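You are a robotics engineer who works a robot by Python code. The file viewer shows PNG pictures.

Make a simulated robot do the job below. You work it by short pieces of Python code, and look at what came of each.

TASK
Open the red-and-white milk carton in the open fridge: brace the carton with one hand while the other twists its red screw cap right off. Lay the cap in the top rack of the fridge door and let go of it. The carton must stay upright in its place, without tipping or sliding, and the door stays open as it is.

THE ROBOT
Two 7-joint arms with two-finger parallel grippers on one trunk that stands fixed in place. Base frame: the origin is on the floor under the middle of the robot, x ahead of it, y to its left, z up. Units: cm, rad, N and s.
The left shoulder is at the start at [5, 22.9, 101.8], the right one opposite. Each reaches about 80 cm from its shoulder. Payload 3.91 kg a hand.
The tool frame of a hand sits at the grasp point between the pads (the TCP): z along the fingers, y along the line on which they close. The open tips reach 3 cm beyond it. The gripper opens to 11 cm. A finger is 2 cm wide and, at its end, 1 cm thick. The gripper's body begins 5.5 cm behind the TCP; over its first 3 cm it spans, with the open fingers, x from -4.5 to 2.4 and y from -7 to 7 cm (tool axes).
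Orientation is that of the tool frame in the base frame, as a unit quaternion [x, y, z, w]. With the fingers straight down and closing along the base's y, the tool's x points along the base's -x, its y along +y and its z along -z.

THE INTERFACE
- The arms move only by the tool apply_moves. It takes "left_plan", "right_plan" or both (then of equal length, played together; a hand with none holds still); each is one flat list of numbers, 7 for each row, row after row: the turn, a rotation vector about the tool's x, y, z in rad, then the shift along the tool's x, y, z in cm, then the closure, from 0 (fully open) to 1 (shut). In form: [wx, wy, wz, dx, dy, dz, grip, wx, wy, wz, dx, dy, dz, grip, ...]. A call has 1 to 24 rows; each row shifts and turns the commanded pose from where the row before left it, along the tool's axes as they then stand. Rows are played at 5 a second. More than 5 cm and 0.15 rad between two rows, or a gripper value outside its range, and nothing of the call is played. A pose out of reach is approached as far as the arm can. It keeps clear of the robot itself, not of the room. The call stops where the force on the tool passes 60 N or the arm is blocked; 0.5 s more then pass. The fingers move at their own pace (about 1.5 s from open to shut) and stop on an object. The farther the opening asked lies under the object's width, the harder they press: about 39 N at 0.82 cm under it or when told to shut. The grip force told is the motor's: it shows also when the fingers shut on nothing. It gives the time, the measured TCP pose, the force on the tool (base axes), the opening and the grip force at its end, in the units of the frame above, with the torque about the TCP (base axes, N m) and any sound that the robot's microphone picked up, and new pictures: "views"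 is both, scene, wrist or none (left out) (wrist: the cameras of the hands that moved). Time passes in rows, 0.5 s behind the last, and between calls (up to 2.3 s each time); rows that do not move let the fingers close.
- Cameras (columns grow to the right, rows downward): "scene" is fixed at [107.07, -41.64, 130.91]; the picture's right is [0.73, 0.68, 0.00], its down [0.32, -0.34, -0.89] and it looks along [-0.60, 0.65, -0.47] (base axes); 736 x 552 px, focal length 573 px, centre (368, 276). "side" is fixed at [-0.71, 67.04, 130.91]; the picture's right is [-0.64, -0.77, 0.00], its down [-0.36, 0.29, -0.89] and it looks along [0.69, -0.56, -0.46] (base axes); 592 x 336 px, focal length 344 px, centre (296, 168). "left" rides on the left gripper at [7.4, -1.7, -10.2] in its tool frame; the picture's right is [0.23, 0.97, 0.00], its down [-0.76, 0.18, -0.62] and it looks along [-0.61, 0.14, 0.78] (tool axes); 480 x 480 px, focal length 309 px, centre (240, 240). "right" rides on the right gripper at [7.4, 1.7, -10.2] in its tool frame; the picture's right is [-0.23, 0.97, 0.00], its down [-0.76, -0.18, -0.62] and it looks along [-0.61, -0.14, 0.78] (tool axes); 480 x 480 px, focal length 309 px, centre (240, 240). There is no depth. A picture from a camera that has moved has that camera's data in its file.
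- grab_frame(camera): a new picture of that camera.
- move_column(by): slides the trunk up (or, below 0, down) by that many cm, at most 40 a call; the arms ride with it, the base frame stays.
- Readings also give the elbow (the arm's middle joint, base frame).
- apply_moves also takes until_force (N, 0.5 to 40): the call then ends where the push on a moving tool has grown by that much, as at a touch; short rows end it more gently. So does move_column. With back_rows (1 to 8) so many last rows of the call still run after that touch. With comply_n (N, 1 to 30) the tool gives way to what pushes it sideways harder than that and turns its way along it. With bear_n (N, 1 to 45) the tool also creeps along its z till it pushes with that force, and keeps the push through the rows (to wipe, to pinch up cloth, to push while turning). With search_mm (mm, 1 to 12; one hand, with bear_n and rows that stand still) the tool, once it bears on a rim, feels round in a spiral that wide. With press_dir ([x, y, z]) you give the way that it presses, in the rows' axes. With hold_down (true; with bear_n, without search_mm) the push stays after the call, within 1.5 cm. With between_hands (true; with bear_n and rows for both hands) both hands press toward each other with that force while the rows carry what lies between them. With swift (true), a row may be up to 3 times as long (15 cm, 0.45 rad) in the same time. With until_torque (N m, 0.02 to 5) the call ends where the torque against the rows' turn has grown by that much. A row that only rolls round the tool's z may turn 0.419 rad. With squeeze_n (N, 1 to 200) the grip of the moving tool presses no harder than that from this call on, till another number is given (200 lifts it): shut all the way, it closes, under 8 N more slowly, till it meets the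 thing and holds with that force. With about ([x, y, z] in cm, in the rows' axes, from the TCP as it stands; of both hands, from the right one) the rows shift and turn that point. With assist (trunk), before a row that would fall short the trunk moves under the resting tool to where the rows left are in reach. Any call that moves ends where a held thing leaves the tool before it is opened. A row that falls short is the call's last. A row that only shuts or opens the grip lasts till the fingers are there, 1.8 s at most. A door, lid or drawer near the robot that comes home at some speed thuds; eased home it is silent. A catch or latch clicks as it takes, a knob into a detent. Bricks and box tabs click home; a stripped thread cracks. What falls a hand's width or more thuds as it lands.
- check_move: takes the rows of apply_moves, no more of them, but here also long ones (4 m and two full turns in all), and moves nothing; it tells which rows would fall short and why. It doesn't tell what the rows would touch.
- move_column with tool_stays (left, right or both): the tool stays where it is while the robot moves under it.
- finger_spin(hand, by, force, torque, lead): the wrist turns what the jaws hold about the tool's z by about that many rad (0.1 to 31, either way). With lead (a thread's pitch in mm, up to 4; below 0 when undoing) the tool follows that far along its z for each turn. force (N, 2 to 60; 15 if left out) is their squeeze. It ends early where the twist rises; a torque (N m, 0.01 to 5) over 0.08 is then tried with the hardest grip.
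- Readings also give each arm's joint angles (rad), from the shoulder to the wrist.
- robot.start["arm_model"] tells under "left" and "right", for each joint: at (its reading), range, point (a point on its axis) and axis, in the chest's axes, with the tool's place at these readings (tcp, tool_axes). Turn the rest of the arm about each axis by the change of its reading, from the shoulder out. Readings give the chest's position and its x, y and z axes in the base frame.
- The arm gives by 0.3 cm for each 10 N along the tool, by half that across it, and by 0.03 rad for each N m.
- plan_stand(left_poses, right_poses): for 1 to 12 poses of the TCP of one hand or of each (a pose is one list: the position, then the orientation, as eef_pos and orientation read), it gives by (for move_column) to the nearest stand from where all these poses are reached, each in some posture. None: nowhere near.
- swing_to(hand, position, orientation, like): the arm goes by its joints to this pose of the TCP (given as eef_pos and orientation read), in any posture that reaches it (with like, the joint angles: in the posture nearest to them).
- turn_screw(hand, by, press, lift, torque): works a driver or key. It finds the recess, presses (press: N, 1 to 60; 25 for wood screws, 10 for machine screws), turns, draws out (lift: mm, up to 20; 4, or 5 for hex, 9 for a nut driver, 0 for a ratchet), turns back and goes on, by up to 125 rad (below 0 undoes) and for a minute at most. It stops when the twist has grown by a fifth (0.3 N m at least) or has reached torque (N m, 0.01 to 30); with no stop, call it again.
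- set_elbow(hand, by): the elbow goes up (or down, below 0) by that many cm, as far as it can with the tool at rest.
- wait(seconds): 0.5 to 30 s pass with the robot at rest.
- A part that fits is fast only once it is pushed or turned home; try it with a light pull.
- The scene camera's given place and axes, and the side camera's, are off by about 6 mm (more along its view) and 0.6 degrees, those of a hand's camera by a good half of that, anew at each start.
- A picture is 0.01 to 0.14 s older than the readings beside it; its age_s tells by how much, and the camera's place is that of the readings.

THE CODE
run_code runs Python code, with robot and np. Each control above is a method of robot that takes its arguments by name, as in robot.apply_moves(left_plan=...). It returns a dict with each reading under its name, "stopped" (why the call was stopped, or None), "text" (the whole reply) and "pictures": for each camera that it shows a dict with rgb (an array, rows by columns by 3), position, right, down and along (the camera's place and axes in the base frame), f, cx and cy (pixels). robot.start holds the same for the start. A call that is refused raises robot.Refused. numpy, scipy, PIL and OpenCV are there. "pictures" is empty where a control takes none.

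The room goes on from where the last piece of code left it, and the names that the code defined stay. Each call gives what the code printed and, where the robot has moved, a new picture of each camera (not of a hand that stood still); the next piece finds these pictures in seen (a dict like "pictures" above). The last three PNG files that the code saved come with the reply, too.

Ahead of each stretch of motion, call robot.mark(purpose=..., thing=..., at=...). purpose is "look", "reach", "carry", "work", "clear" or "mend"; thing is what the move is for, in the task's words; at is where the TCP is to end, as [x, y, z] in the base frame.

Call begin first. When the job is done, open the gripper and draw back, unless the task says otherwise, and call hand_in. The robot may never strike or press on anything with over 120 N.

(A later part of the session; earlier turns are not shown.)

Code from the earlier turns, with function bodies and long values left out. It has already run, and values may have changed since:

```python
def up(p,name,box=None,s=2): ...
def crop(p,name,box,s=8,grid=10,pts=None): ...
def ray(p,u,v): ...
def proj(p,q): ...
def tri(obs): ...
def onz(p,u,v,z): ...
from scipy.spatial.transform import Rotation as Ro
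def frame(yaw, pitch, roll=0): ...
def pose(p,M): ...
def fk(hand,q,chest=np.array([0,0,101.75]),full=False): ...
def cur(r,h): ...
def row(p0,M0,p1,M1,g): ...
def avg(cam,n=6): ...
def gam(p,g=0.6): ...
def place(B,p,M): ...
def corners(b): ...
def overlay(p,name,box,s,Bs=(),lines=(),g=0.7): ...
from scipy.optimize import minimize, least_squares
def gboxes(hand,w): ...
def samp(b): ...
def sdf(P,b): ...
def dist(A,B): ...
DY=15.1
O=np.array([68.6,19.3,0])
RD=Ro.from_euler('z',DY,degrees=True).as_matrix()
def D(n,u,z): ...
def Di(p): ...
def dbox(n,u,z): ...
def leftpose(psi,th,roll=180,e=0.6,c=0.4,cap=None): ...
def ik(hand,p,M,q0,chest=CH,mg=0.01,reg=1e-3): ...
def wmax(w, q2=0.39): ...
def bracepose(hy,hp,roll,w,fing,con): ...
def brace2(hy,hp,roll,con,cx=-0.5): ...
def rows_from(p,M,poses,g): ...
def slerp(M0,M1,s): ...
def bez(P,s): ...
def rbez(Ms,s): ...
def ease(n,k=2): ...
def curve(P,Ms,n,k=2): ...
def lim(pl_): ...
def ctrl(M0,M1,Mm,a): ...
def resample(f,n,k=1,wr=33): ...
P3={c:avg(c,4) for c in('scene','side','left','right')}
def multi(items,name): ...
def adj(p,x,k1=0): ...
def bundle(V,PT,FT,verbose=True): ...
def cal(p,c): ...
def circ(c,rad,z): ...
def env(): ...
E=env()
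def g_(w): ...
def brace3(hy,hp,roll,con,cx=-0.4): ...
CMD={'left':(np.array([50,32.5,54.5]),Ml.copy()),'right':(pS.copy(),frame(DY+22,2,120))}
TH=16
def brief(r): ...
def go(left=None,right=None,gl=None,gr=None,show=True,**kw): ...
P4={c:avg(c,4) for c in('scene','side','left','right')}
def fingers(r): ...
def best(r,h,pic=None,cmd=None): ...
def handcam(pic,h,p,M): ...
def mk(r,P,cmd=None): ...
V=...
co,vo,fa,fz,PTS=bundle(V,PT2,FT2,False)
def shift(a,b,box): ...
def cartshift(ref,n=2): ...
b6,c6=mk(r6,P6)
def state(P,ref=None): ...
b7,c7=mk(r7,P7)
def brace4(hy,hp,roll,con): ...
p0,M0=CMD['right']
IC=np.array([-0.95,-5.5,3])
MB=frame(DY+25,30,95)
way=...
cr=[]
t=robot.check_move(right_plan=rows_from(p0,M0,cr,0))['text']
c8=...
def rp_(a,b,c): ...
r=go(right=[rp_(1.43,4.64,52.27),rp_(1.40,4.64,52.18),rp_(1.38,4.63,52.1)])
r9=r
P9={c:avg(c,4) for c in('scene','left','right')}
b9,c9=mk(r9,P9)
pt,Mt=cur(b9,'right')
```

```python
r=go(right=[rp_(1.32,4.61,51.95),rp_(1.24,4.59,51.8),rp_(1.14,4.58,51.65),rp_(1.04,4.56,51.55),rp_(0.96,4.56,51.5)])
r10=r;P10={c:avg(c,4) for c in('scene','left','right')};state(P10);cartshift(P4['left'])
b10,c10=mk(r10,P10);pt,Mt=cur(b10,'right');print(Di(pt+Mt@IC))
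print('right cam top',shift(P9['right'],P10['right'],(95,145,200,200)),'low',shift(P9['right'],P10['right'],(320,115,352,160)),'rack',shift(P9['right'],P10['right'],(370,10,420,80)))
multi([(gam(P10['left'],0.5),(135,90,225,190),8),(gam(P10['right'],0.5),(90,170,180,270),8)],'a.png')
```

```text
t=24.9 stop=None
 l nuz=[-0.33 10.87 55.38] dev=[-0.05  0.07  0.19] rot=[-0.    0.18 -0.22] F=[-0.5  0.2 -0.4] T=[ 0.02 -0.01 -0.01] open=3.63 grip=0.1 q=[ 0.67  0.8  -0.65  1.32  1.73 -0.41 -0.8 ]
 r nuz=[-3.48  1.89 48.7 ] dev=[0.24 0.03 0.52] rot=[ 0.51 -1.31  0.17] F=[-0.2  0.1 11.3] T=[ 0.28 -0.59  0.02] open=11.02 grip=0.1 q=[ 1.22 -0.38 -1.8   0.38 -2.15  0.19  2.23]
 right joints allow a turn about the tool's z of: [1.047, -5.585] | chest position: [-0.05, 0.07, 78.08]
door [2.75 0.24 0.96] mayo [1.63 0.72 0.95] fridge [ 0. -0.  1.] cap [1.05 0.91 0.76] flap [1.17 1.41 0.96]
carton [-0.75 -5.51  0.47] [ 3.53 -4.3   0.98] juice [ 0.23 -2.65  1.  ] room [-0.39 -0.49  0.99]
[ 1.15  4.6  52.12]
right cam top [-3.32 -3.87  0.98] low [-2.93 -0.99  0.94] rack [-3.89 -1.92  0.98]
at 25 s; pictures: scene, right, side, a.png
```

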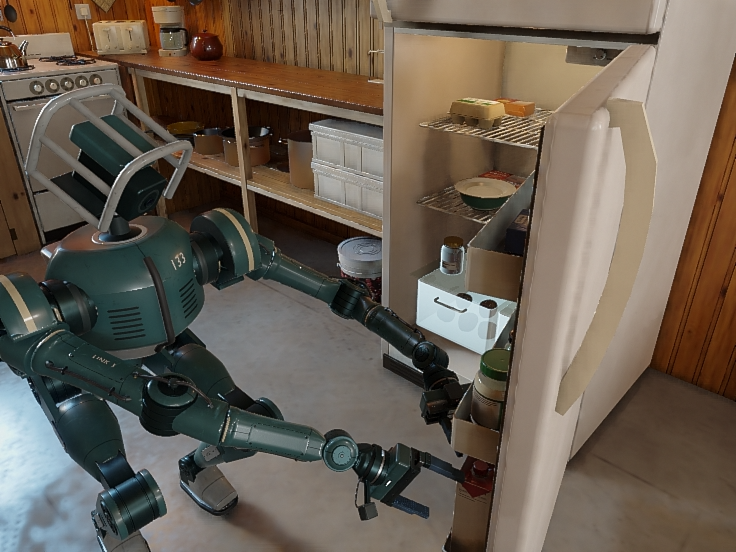

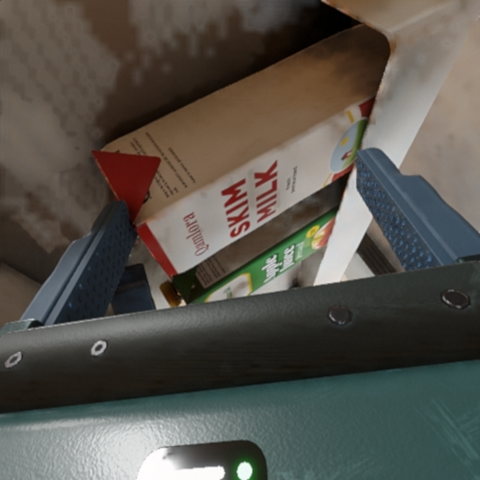

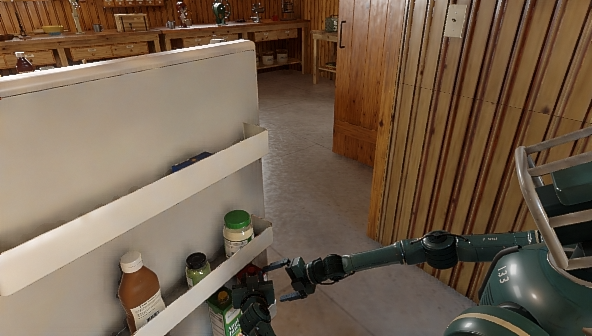

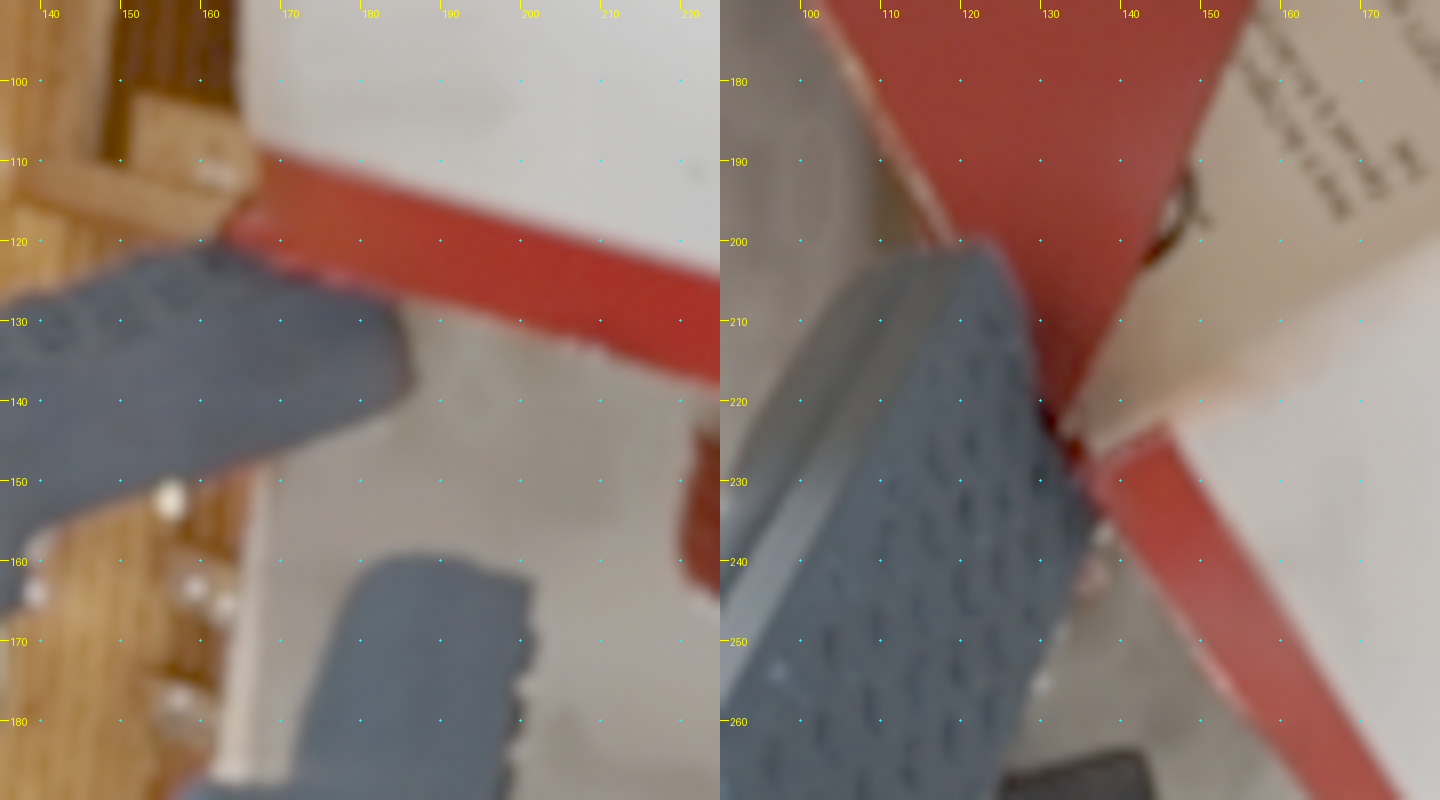

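```python
from scipy.ndimage import map_coordinates, gaussian_filter
C0=D(3.6,6.95,52.6)   # carton's top centre at the start
def feat(p,s):
    g=np.log(p['rgb'][:,:,1].astype(float)+8);return gaussian_filter(g,s)-gaussian_filter(g,s*4+2)
def facepts(kind):
    a,z=np.meshgrid(np.arange(-2.5,2.51,0.08),np.arange(41.5,51.4,0.08));a=a.ravel();z=z.ravel()
    if kind=='front': P=np.c_[0.33+0*a,6.95+a,z]
    if kind=='free': P=np.c_[3.6+a,3.64+0*a,z][z>47.5]
    if kind=='hinge': P=np.c_[3.6+a,10.35+0*a,z]
    return P@RD.T+O
def projN(p,P):
    r_=P-p['position'];z=r_@p['along'];return np.c_[p['cx']+p['f']*(r_@p['right'])/z,p['cy']+p['f']*(r_@p['down'])/z]
def smp(F,uv): return map_coordinates(F,[uv[:,1]-0.5,uv[:,0]-0.5],order=1,mode='nearest')
def move(P,x): return (P-C0)@Ro.from_rotvec(RD@np.radians(x[3:])).as_matrix().T+C0+RD@x[:3]
def track(ref,new,faces,x0=None,xr=None,scales=(4,2,1)):
    P=np.vstack([facepts(f) for f in faces]);x=np.zeros(6) if x0 is None else np.array(x0,float);xr=np.zeros(6) if xr is None else xr
    u0=projN(ref,move(P,xr));u1=projN(new,move(P,x));ok=(np.minimum(u0,u1).min(1)>8)&(np.maximum(u0,u1).max(1)<472);P=P[ok];u0=u0[ok]
    for s in scales:
        a=smp(feat(ref,s),u0);F=feat(new,s);a/=a.std()
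        def f(x):
            b=smp(F,projN(new,move(P,x)));return np.r_[b/b.std()-a,x[3:5]*0.3]
        o=least_squares(f,x,x_scale=[.1,.1,.1,1,1,1],diff_step=None,loss='soft_l1',max_nfev=30);x=o.x
    return x,round(1-np.mean(o.fun**2)/2,2)
REF={h:adj(V[k][1],co[h]+vo[k]) for h,k in(('left','L4'),('right','R4'))}
for nm,c in(('6',c6),('7',c7),('8',c8),('9',c9),('10',c10)):
    print(nm,'L',*track(REF['left'],cal(c['left'],'left'),['front','hinge']),'R',*track(REF['right'],cal(c['right'],'right'),['front','free']))
CAP=D(3.9,6.92,52.55)
GR=place(gboxes('right',11),*cur(b10,'right'))
for psi in(-47,-30,-25,-20,-15,-10):
    print(psi,dist(place(gboxes('left',3.1),*leftpose(psi,TH,c=.35)),GR),robot.check_move(left_plan=rows_from(*CMD['left'],[leftpose(-47,TH,c=.35),leftpose(psi,TH,c=.35)],g_(3.1)))['text'][:200])
```

```text
6 L [ 0.02 -0.02  0.03  0.    0.01 -0.08] 0.99 R [ 0.04  0.06 -0.   -0.14 -0.    0.08] 0.99
7 L [ 0.12 -0.02  0.01 -0.11  0.09 -0.06] 0.99 R [ 0.16  0.09 -0.07 -0.07  0.05  0.19] 0.99
8 L [ 0.19 -0.06  0.01  0.03  0.07  0.07] 0.98 R [ 0.28 -0.06 -0.03 -0.15  0.12  0.03] 0.99
9 L [ 0.22 -0.07 -0.02  0.03  0.08  0.05] 0.98 R [ 0.32 -0.04 -0.11 -0.08  0.1   0.09] 0.99
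10 L [ 0.27 -0.01 -0.17  0.02  0.03  0.23] 0.98 R [ 0.28 -0.01 -0.24  0.21  0.08  0.27] 0.99
-47 (0.61, 'tip-', 'tip-') every row is in reach
-30 (0.57, 'tip-', 'tip-') every row is in reach
-25 (0.54, 'tip-', 'tip-') every row is in reach
-20 (0.37, 'fin-', 'tip-') every row is in reach
-15 (0.31, 'fin-', 'tip-') every row is in reach
-10 (0.13, 'body', 'body') every row is in reach
at 25 s; pictures: scene, side
```

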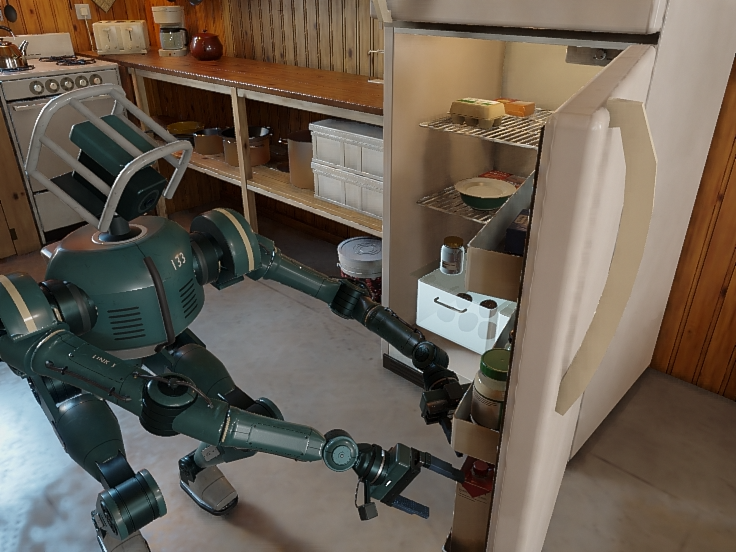

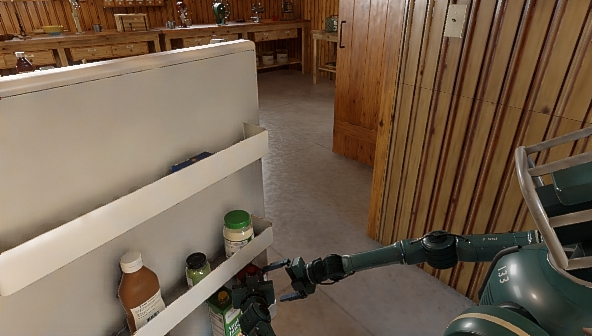

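```python
CMD['left']=cur(b10,'left')
CAP=D(3.90,6.89,52.42)
def LP(psi,dz=0,dn=(0,0)): 
    p,M=leftpose(psi,TH,e=0.7,c=0.32,cap=CAP);return p+RD@[dn[0],dn[1],dz],M
def shiftE(dn,dz=0): return {k:(c+RD@[dn,0,dz],R,h) for k,(c,R,h) in E.items()}
pg,Mg=LP(-47);print(dist(place(gboxes('left',3.6),pg,Mg),shiftE(0.28,-0.1)))
cl=curve([CMD['left'][0],pg],[CMD['left'][1],Mg],6,2)
robot.mark(purpose='reach',thing='red screw cap',at=list(map(float,pg)))
XL=np.array([.27,0,-.17,0,0,.2]);XR=XL.copy()
def look(r,save=True):
    global XL,XR,PP,bb,cc
    PP={c:avg(c,3) for c in('scene','left','right')};bb,cc=mk(r,PP)
    XL,ql=track(REF['left'],cal(cc['left'],'left'),['front'],XL);XR,qr=track(REF['right'],cal(cc['right'],'right'),['front','free'],XR)
    dsh=shift(P3['scene'],PP['scene'],(590,90,665,200))
    print('carton L',XL,ql,'R',XR,qr,'door cm',None if dsh is None else round(dsh[0]*0.105,2))
    pt,Mt=cur(bb,'left');cp=move(D(3.63,6.90,52.58)[None],XL)[0];hd=Mt[:,2]*[1,1,0];hd/=np.linalg.norm(hd);lo=pt+Mt@[1,0,3]
    rel=np.array([(lo-cp)@hd,(cp-pt)@Mt[:,1],lo[2]-cp[2]]);pr,Mr=cur(bb,'right')
    print('left tip past cap / cap to +y / tip over top',rel,' brace corner on carton',Di(pr+Mr@IC)-XR[:3])
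    if save: multi([(gam(PP['left'],0.5),(150,110,310,260),5),(gam(PP['right'],0.5),(80,140,200,290),5)],'a.png')
    return rel
r=go(left=cl,gl=g_(3.3));rel=look(r)
```

```text
(0.74, 'body', 'jcap')
t=26.6 stop=None
 l nuz=[ 2.58  8.19 54.66] dev=[-0.02 -0.1   0.13] rot=[-0.2  -0.12  0.44] F=[ 0.1 -0.4 -0.1] T=[ 0.02 -0.01  0.01] open=3.34 grip=0.1 q=[ 0.75  0.65 -0.63  1.13  1.76 -0.48 -0.95]
 r nuz=[-3.49  1.87 48.7 ] dev=[0.23 0.01 0.52] rot=[ 0.61 -1.19  0.13] F=[-1.2 -0.3 10.7] T=[ 0.21 -0.56 -0.01] open=11.02 grip=0.5 q=[ 1.22 -0.38 -1.8   0.39 -2.15  0.19  2.23]
 left joints allow a turn about the tool's z of: [1.92, -4.538] | chest position: [-0.05, 0.07, 78.08]
carton L [ 0.39 -0.19 -0.14 -0.15 -0.32 -0.55] 0.95 R [ 0.27  0.01 -0.25  0.19  0.1   0.31] 0.99 door cm 0.3
left tip past cap / cap to +y / tip over top [ 0.5  -0.02  0.41]  brace corner on carton [ 0.86  4.58 52.36]
at 27 s; pictures: scene, left, side, a.png
```

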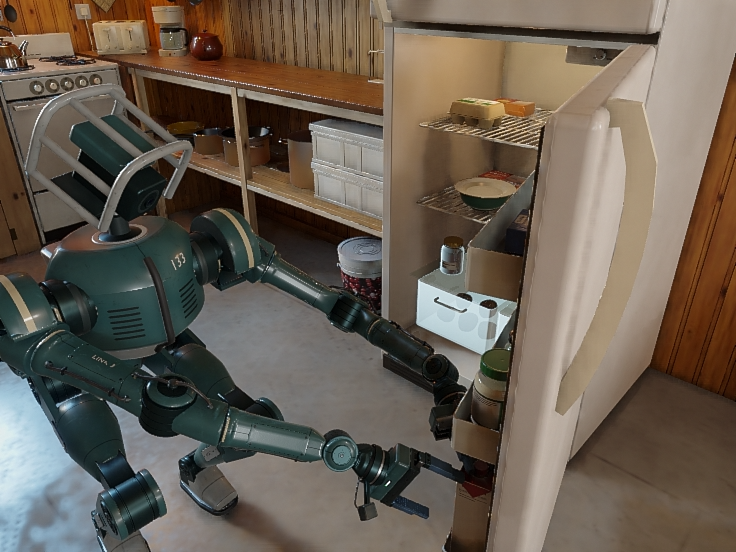

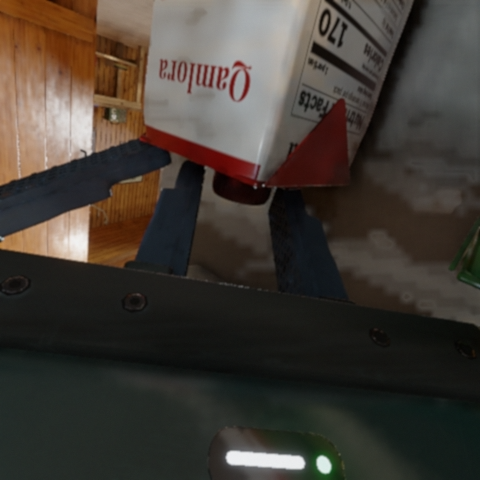

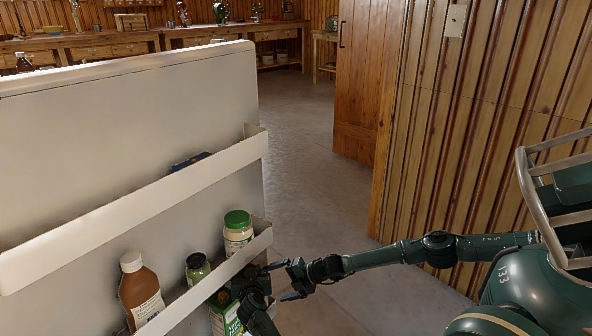

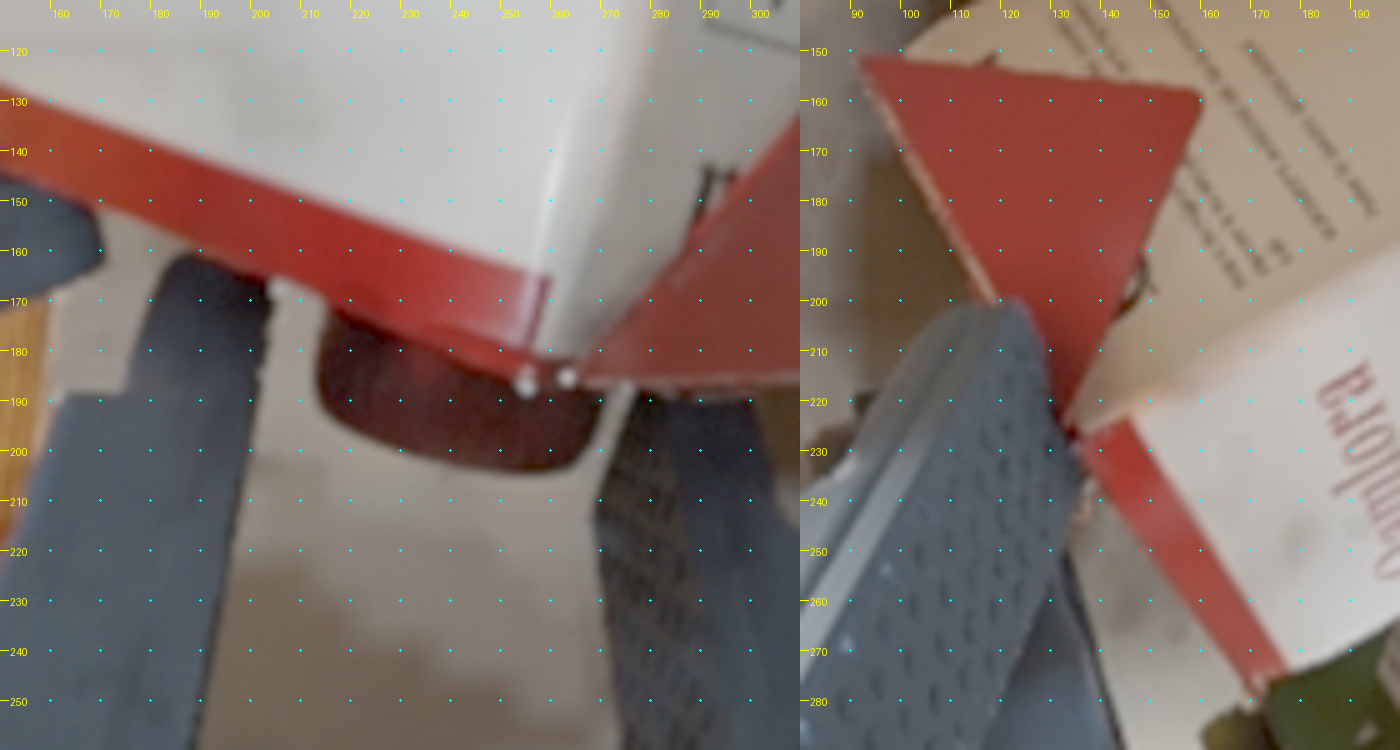

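```python
r11=r;P11,b11,c11=PP,bb,cc
for fs in(['front'],['hinge'],['front','hinge']):
    print(fs,*track(REF['left'],cal(cc['left'],'left'),fs,XL))
pl_=cal(cc['left'],'left');x=np.array([.27,0,-.17,0,0,.25])
pts=[move(PTS[k][None],x)[0] for k in('captop','apexH','bandH','bandF','topBH','Q')]
crop(gam(pl_,0.45),'a.png',(130,55,370,225),6,10,pts)
cp=pts[0]
overlay(pl_,'b.png',(170,140,310,230),10,[],[circ(cp,1.27,cp[2]-0.1),circ(cp,1.27,cp[2]-0.6)],0.45)
overlay(REF['left'],'c.png',(170,120,310,210),10,[],[circ(PTS['captop'],1.27,53.9),circ(PTS['captop'],1.27,53.4)],0.45)
```

```text
['front'] [ 0.39 -0.19 -0.14 -0.15 -0.32 -0.56] 0.94
['hinge'] [ 0.47 -0.13 -0.17  0.   -0.15  0.53] 0.96
['front', 'hinge'] [ 0.35 -0.07 -0.14 -0.08 -0.08  0.19] 0.94
at 27 s; pictures: a.png, b.png, c.png
```

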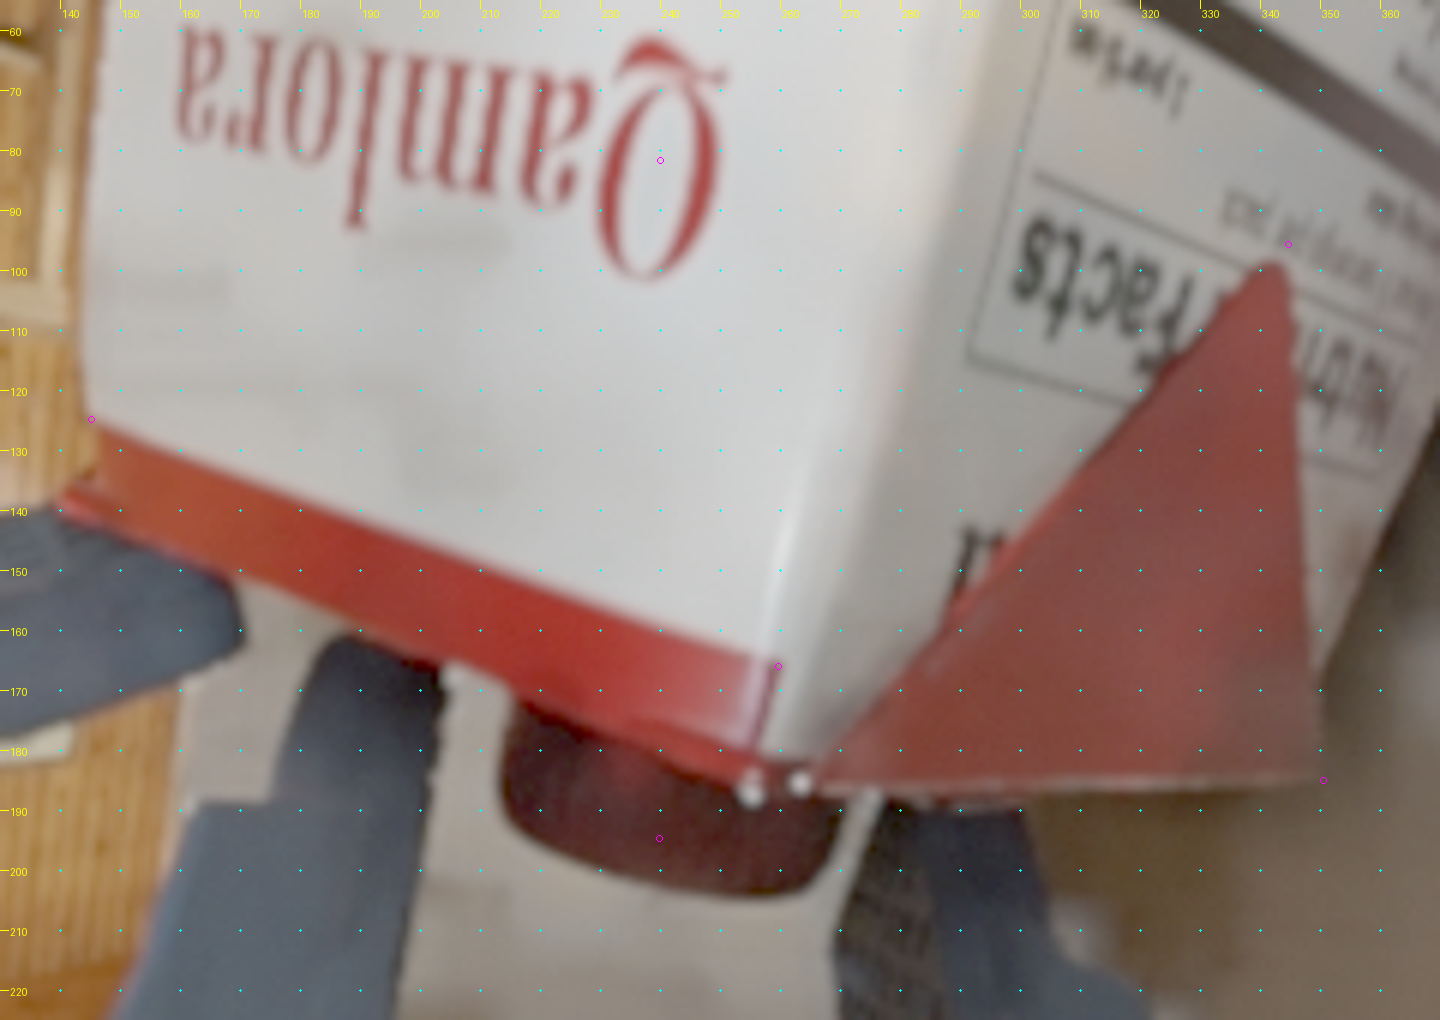

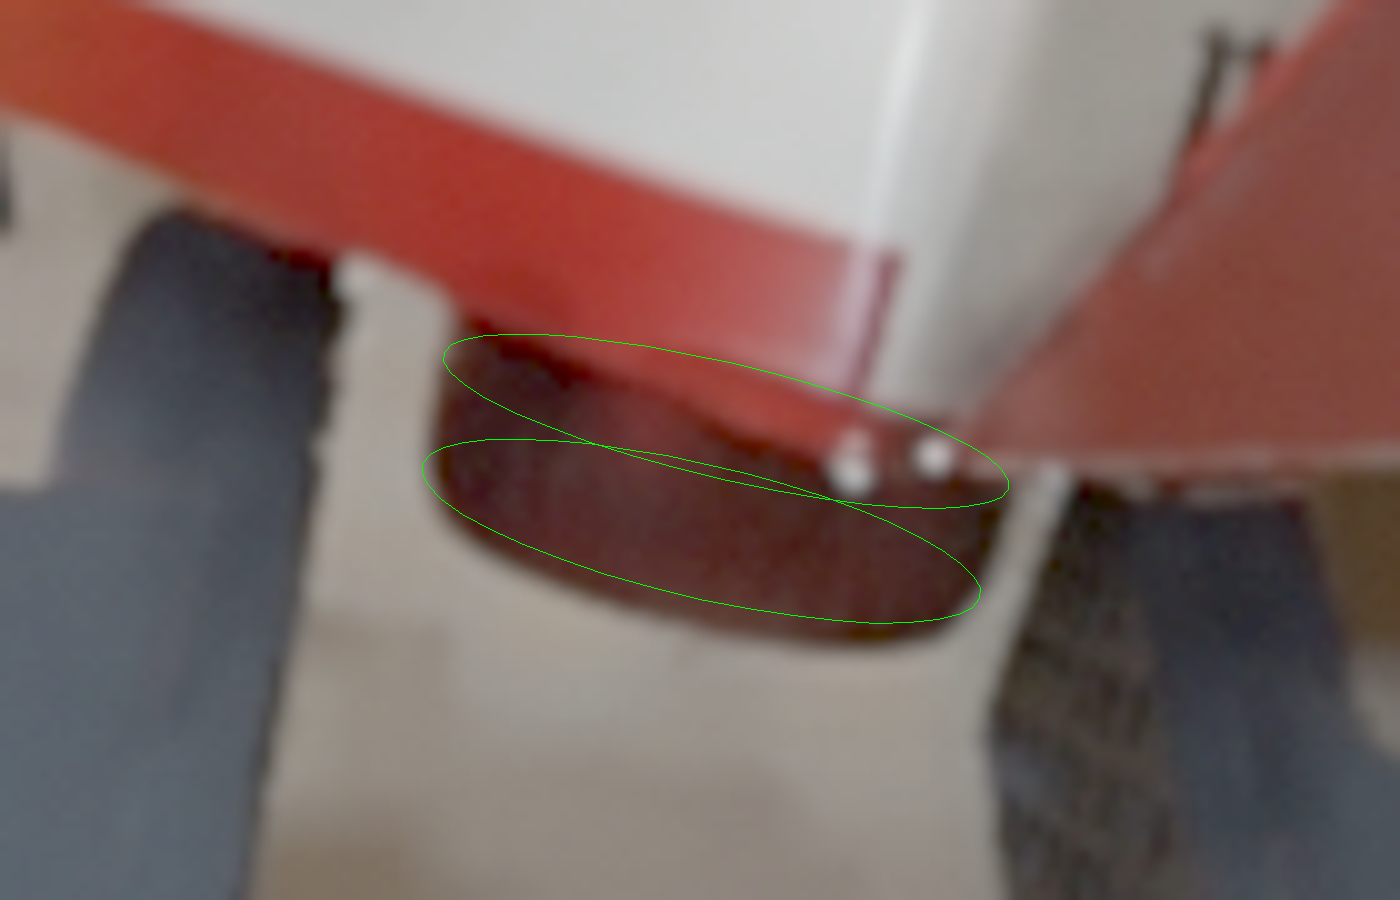

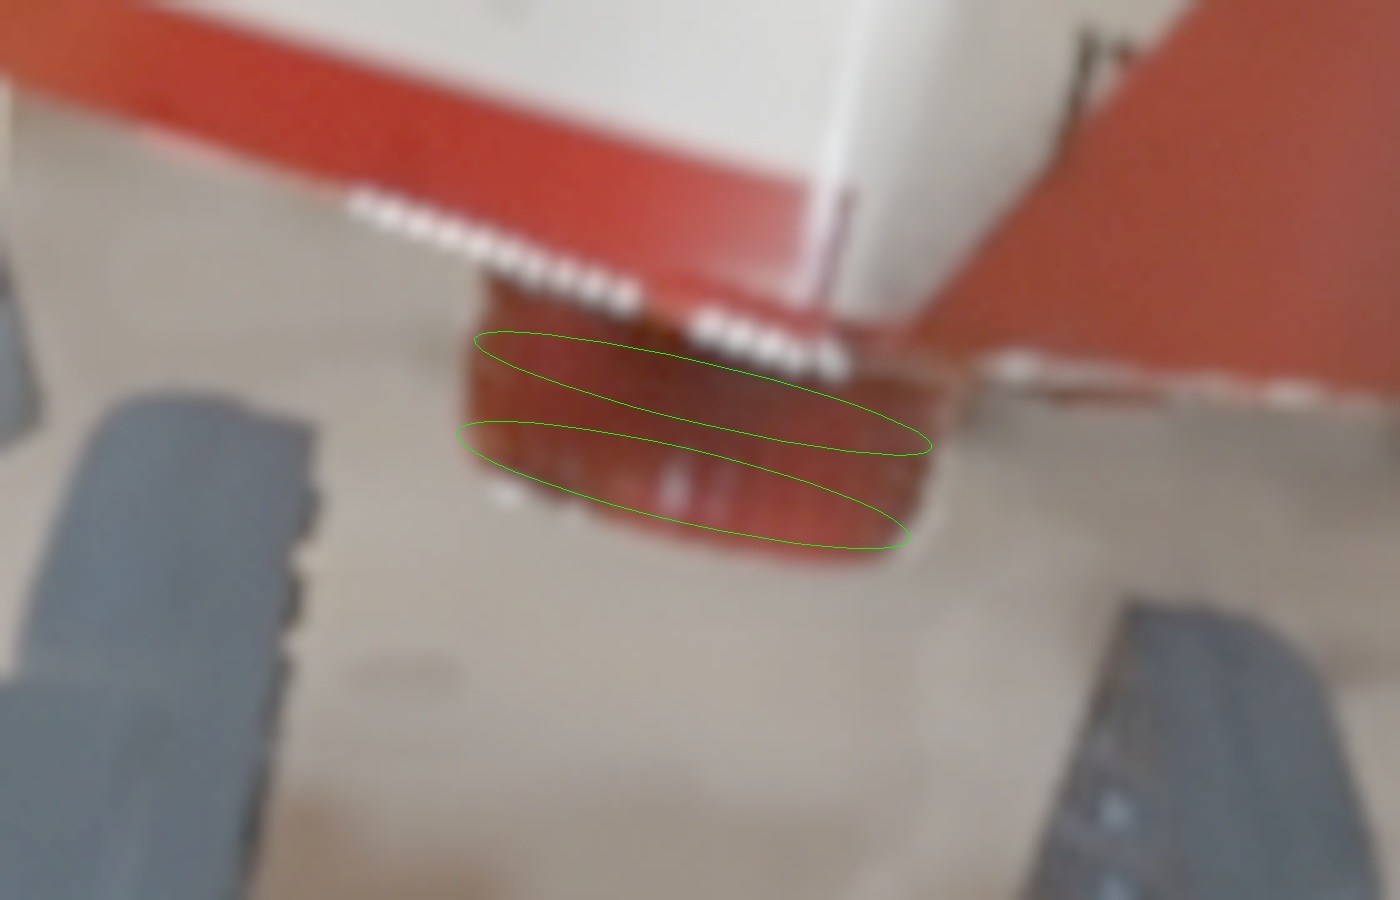

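```python
CMD['left']=cur(b11,'left');CAP=D(3.94,6.88,52.44)
print(RD.T@(LP(-47)[0]-CMD['left'][0]))
def look(r,save=True):
    global XL,XR,PP,bb,cc
    PP={c:avg(c,3) for c in('scene','left','right')};bb,cc=mk(r,PP)
    pt,Mt=cur(bb,'left');psi=np.degrees(np.arctan2(Mt[1,2],Mt[0,2]))-DY
    XL,ql=track(REF['left'],cal(cc['left'],'left'),['front','hinge'] if psi-XR[5]<-33 else ['front'],XL);XR,qr=track(REF['right'],cal(cc['right'],'right'),['front','free'],XR)
    dsh=shift(P3['scene'],PP['scene'],(590,90,665,200))
    print('psi %.1f carton L'%psi,XL,ql,'R',XR,qr,'door cm',None if dsh is None else round(dsh[0]*0.105,2))
    cp=move(D(3.65,6.92,52.58)[None],XL)[0];hd=Mt[:,2]*[1,1,0];hd/=np.linalg.norm(hd);lo=pt+Mt@[1,0,3]
    rel=np.array([(lo-cp)@hd,(cp-pt)@Mt[:,1],lo[2]-cp[2]]);pr,Mr=cur(bb,'right')
    q=Ro.from_rotvec(RD@np.radians(XR[3:])).as_matrix().T@(pr+Mr@IC-C0-RD@XR[:3])+C0
    print('left tip past cap / cap to +y / tip over top',rel,' brace corner on carton',Di(q))
    if save: multi([(gam(PP['left'],0.5),(150,110,310,260),5),(gam(PP['right'],0.5),(80,140,200,290),5)],'a.png')
    return rel
robot.mark(purpose='work',thing='red screw cap',at=list(map(float,LP(-17)[0])))
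SHUT=g_(1.2)
r=go(left=[LP(-47),LP(-47)],gl=[g_(3.0),SHUT]);rel=look(r)
```

```text
[ 0.06  0.02 -0.08]
t=27.5 stop=None
 l nuz=[ 2.63  8.22 54.45] dev=[-0.01 -0.06 -0.1 ] rot=[-0.13 -0.22 -0.51] F=[ 0.3 -1.3  0. ] T=[-0.01  0.03  0.13] open=2.59 grip=38.4 q=[ 0.75  0.64 -0.61  1.1   1.79 -0.51 -1.  ]
 r nuz=[-3.49  1.86 48.7 ] dev=[0.22 0.   0.52] rot=[ 0.61 -1.19  0.13] F=[-1.   0.2 11.2] T=[ 0.28 -0.57  0.  ] open=11.02 grip=0.3 q=[ 1.22 -0.38 -1.8   0.39 -2.15  0.19  2.23]
 left joints allow a turn about the tool's z of: [1.92, -4.538] | chest position: [-0.08, -0.08, 77.99]
psi -47.4 carton L [ 0.32 -0.05 -0.18 -0.1  -0.09  0.2 ] 0.94 R [ 0.29  0.01 -0.26  0.15  0.08  0.33] 0.99 door cm 0.34
left tip past cap / cap to +y / tip over top [0.69 0.03 0.31]  brace corner on carton [ 0.82  4.58 52.36]
at 28 s; pictures: scene, left, side, a.png
```

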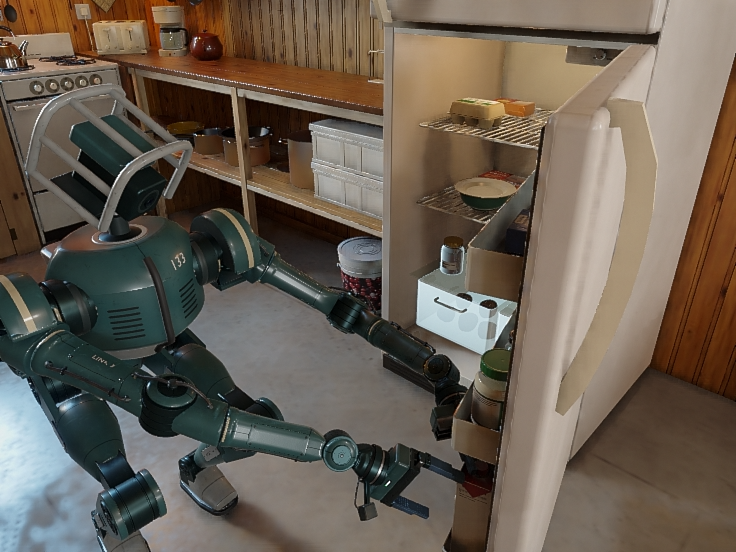

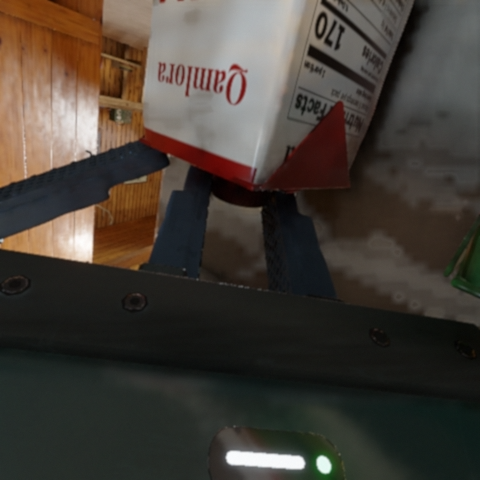

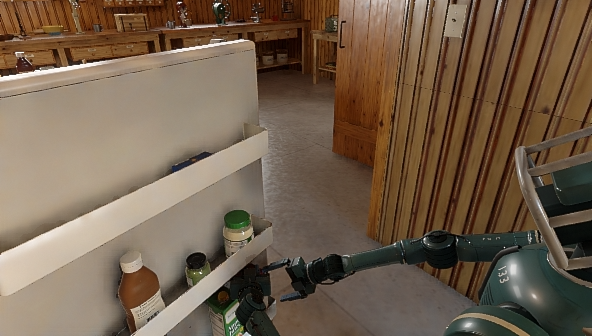

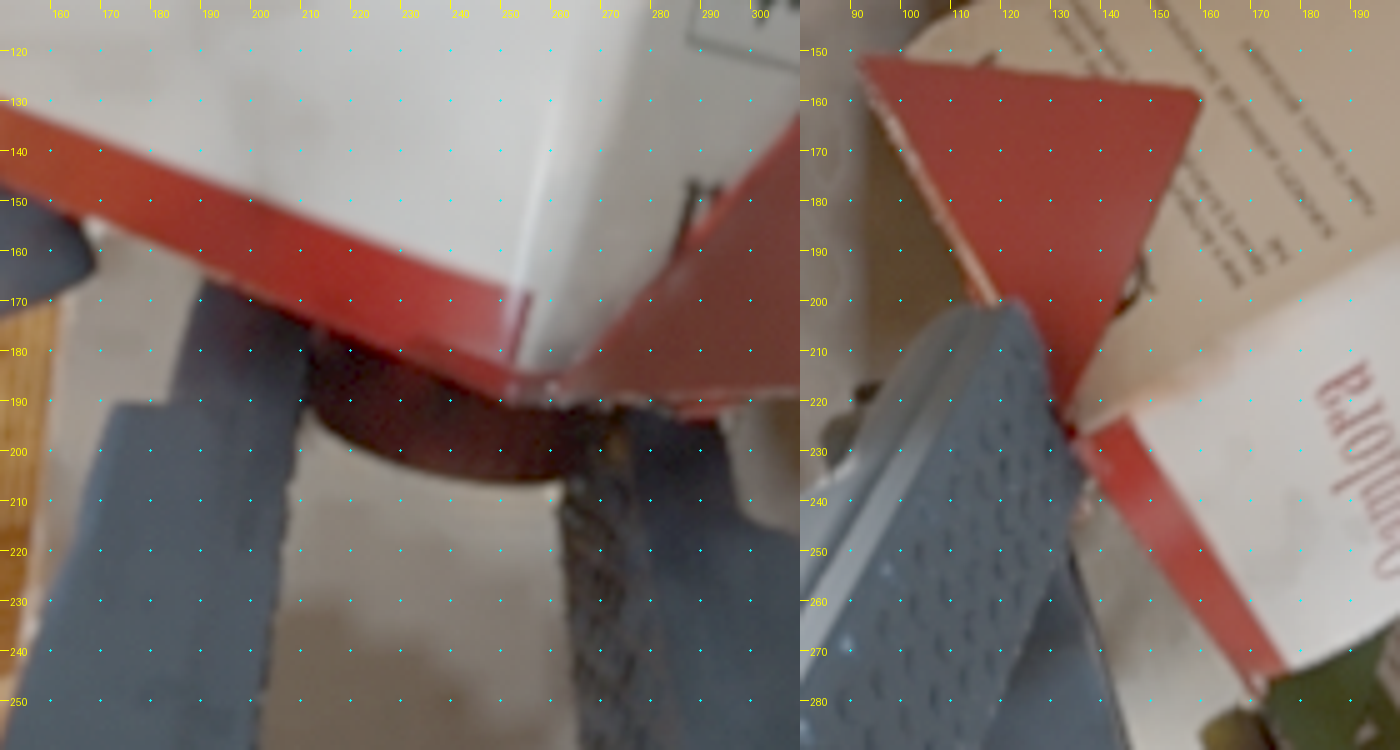

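```python
cr=[rp_(1.04,4.55,51.35),rp_(1.1,4.54,51.15),rp_(1.05,4.52,50.95),rp_(0.98,4.5,50.8)]
print([round(wmax(p-19*M[:,2],0.40),2) for p,M in cr],robot.check_move(right_plan=rows_from(*CMD['right'],cr,0))['text'])
robot.mark(purpose='work',thing='milk carton',at=list(map(float,r['right_eef_pos'])))
r=go(right=cr);rel=look(r)
```

```text
[np.float64(0.13), np.float64(0.02), np.float64(0.0), np.float64(0.02)] every row is in reach
t=28.7 stop=None
 l nuz=[ 2.62  8.24 54.4 ] dev=[-0.02 -0.03 -0.15] rot=[-0.05 -0.27 -0.44] F=[ 0.5 -1.   1.7] T=[ 0.    0.04 -0.01] open=2.59 grip=39.1 q=[ 0.75  0.64 -0.61  1.1   1.79 -0.51 -1.  ]
 r nuz=[-3.27  1.98 48.47] dev=[0.43 0.18 0.99] rot=[ 1.09 -2.44  0.24] F=[ 0.1 -0.9 20. ] T=[ 0.46 -0.99 -0.02] open=11.03 grip=0.1 q=[ 1.2  -0.4  -1.8   0.34 -2.1   0.15  2.17]
 right joints allow a turn about the tool's z of: [1.047, -5.411] | chest position: [-0.11, -0.08, 77.99]
psi -47.4 carton L [ 0.34 -0.04 -0.26 -0.16 -0.2   0.05] 0.93 R [ 0.4   0.14 -0.37  0.28  0.04  0.09] 0.99 door cm 0.28
left tip past cap / cap to +y / tip over top [0.68 0.03 0.34]  brace corner on carton [ 0.88  4.5  52.35]
at 29 s; pictures: scene, side, a.png
```

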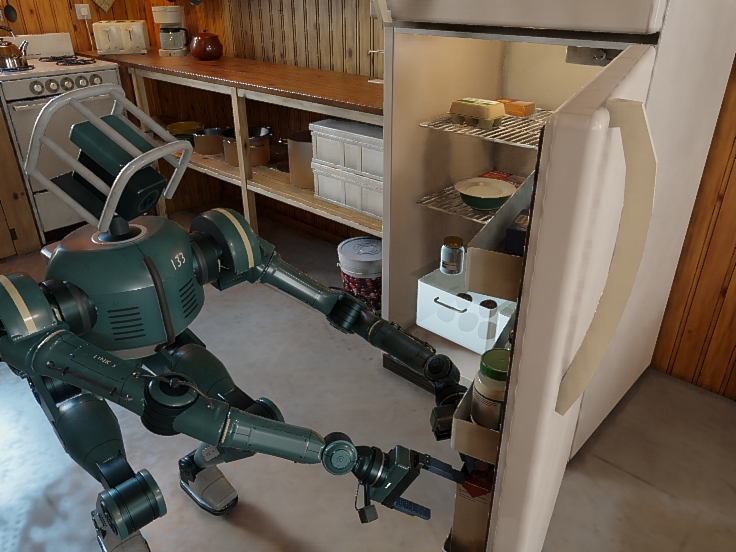

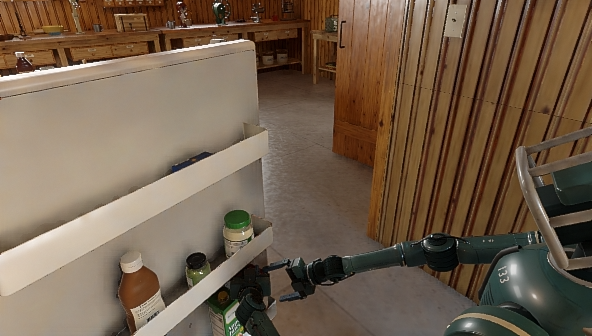

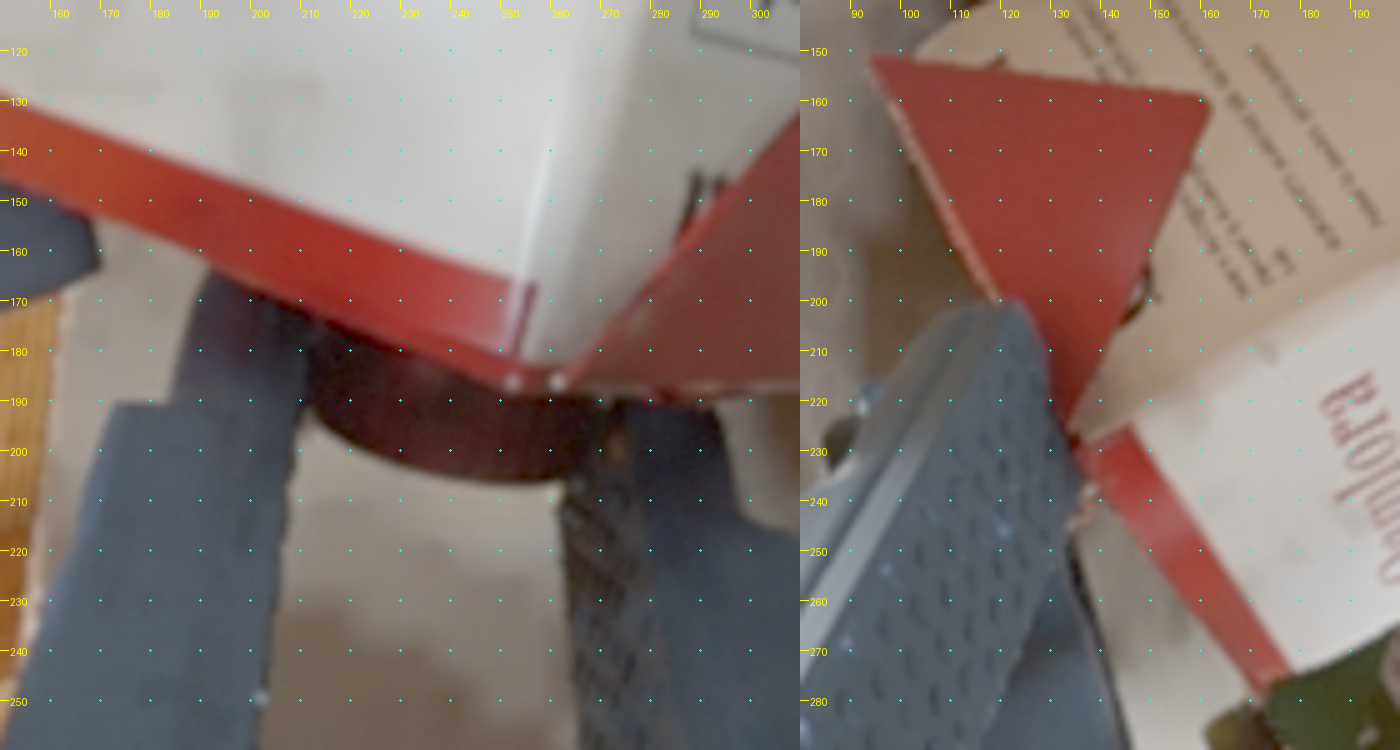

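```python
robot.mark(purpose='work',thing='red screw cap',at=list(map(float,LP(-17)[0])))
r=go(left=[LP(a) for a in(-46,-44.5,-43,-41.5,-40,-39,-38)]);rel=look(r)
```

```text
t=30.4 stop=None
 l nuz=[ 2.44  7.9  54.6 ] dev=[ 0.01 -0.16  0.05] rot=[ 0.43 -0.19 -0.73] F=[2.4 2.6 0.5] T=[ 0.13 -0.19 -0.21] open=2.59 grip=38.8 q=[ 0.78  0.72 -0.81  1.23  1.38 -0.27 -0.42]
 r nuz=[-3.23  1.92 48.51] dev=[0.47 0.11 1.03] rot=[ 1.17 -2.43  0.11] F=[-1.1 -1.  21. ] T=[ 0.48 -1.   -0.06] open=11.03 grip=0.4 q=[ 1.19 -0.4  -1.8   0.33 -2.09  0.15  2.15]
 left joints allow a turn about the tool's z of: [6.283, -3.84] | chest position: [-0.12, -0.06, 77.97]
psi -38.6 carton L [ 0.37 -0.18 -0.23  0.35 -0.24  3.96] 0.94 R [ 0.39  0.02 -0.32  0.78 -0.24  4.1 ] 0.98 door cm 0.53
left tip past cap / cap to +y / tip over top [0.62 0.04 0.36]  brace corner on carton [ 0.74  4.71 52.34]
at 30 s; pictures: scene, left, side, a.png
```

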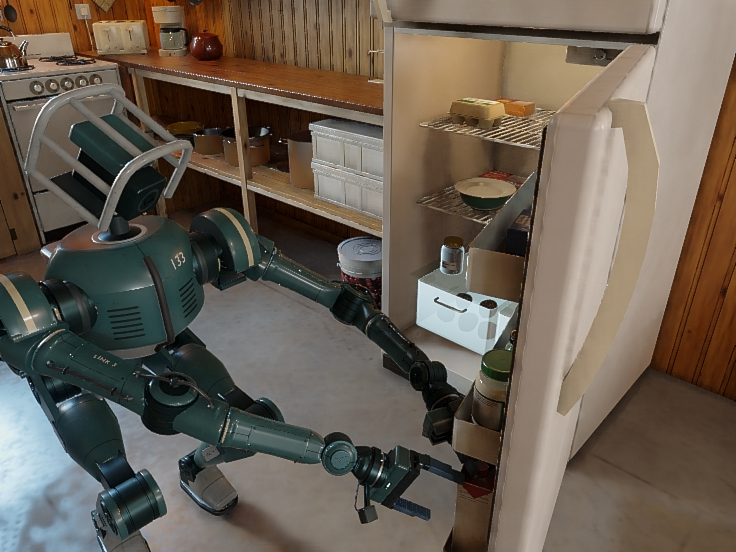

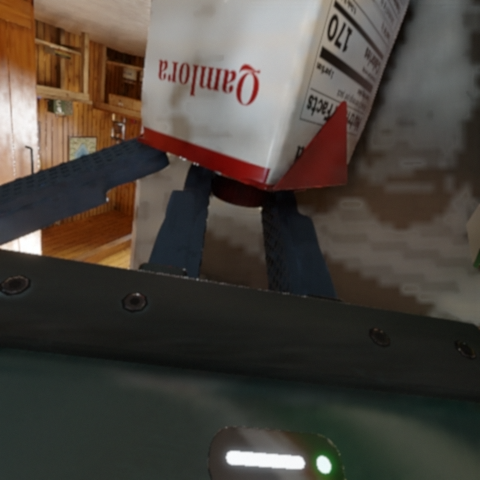

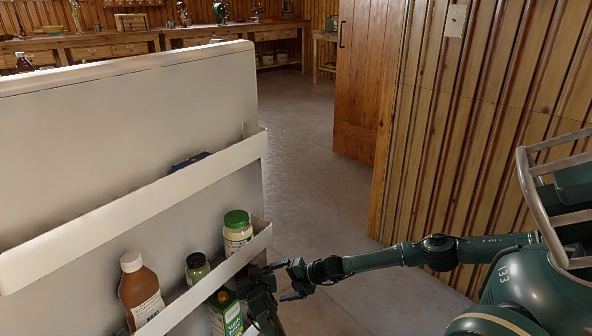

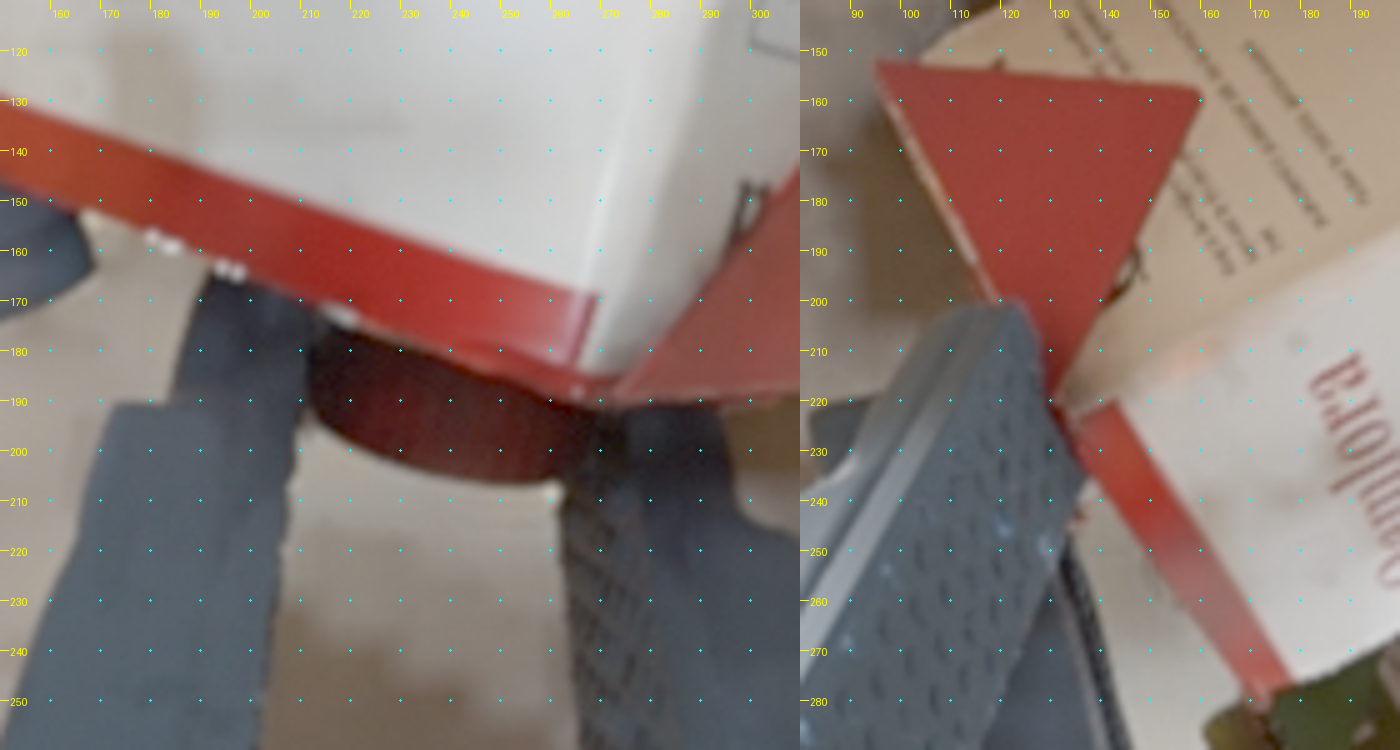

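```python
def sweep(a,b,n,c0,c1,k=1):
    out=[]
    for s in ease(n,k):
        p,M=leftpose(a+(b-a)*s,TH,e=0.7,c=0.32,cap=c0+(c1-c0)*s);out.append((p,M))
    return out
C1=CAP+RD@[-0.3,0.1,0]
r=go(left=sweep(-38,-32,6,CAP,C1));CAP=C1;rel=look(r)
def captq(r):
    p,M=cur(r,'left');rr=(CAP-p)/100;F=np.array(r['left_wrist_force']);return round(r['left_torque'][2]-np.cross(rr,F)[2],3)
print(captq(r))
```

```text
t=31.9 stop=None
 l nuz=[ 2.04  7.87 54.57] dev=[ 0.02 -0.12  0.02] rot=[ 0.5  -0.44 -0.77] F=[ 2.   0.1 -0.6] T=[ 0.2  -0.18 -0.19] open=2.59 grip=38.5 q=[ 0.66  0.64 -0.61  1.32  0.84 -0.35 -0.02]
 r nuz=[-3.25  1.96 48.53] dev=[0.45 0.16 1.05] rot=[ 0.91 -2.5   0.25] F=[-1.8 -1.5 20.9] T=[ 0.42 -1.03 -0.03] open=11.03 grip=0.3 q=[ 1.19 -0.4  -1.8   0.33 -2.09  0.15  2.15]
 left joints allow a turn about the tool's z of: [5.934, -2.443] | chest position: [-0.13, -0.06, 77.98]
psi -32.5 carton L [ 0.15 -0.04 -0.28  0.11  0.15  3.6 ] 0.87 R [ 0.05  0.26 -0.37  0.4   0.07  3.94] 0.99 door cm 0.05
left tip past cap / cap to +y / tip over top [0.54 0.03 0.39]  brace corner on carton [ 1.04  4.53 52.36]
-0.209
at 32 s; pictures: scene, left, side, a.png
```

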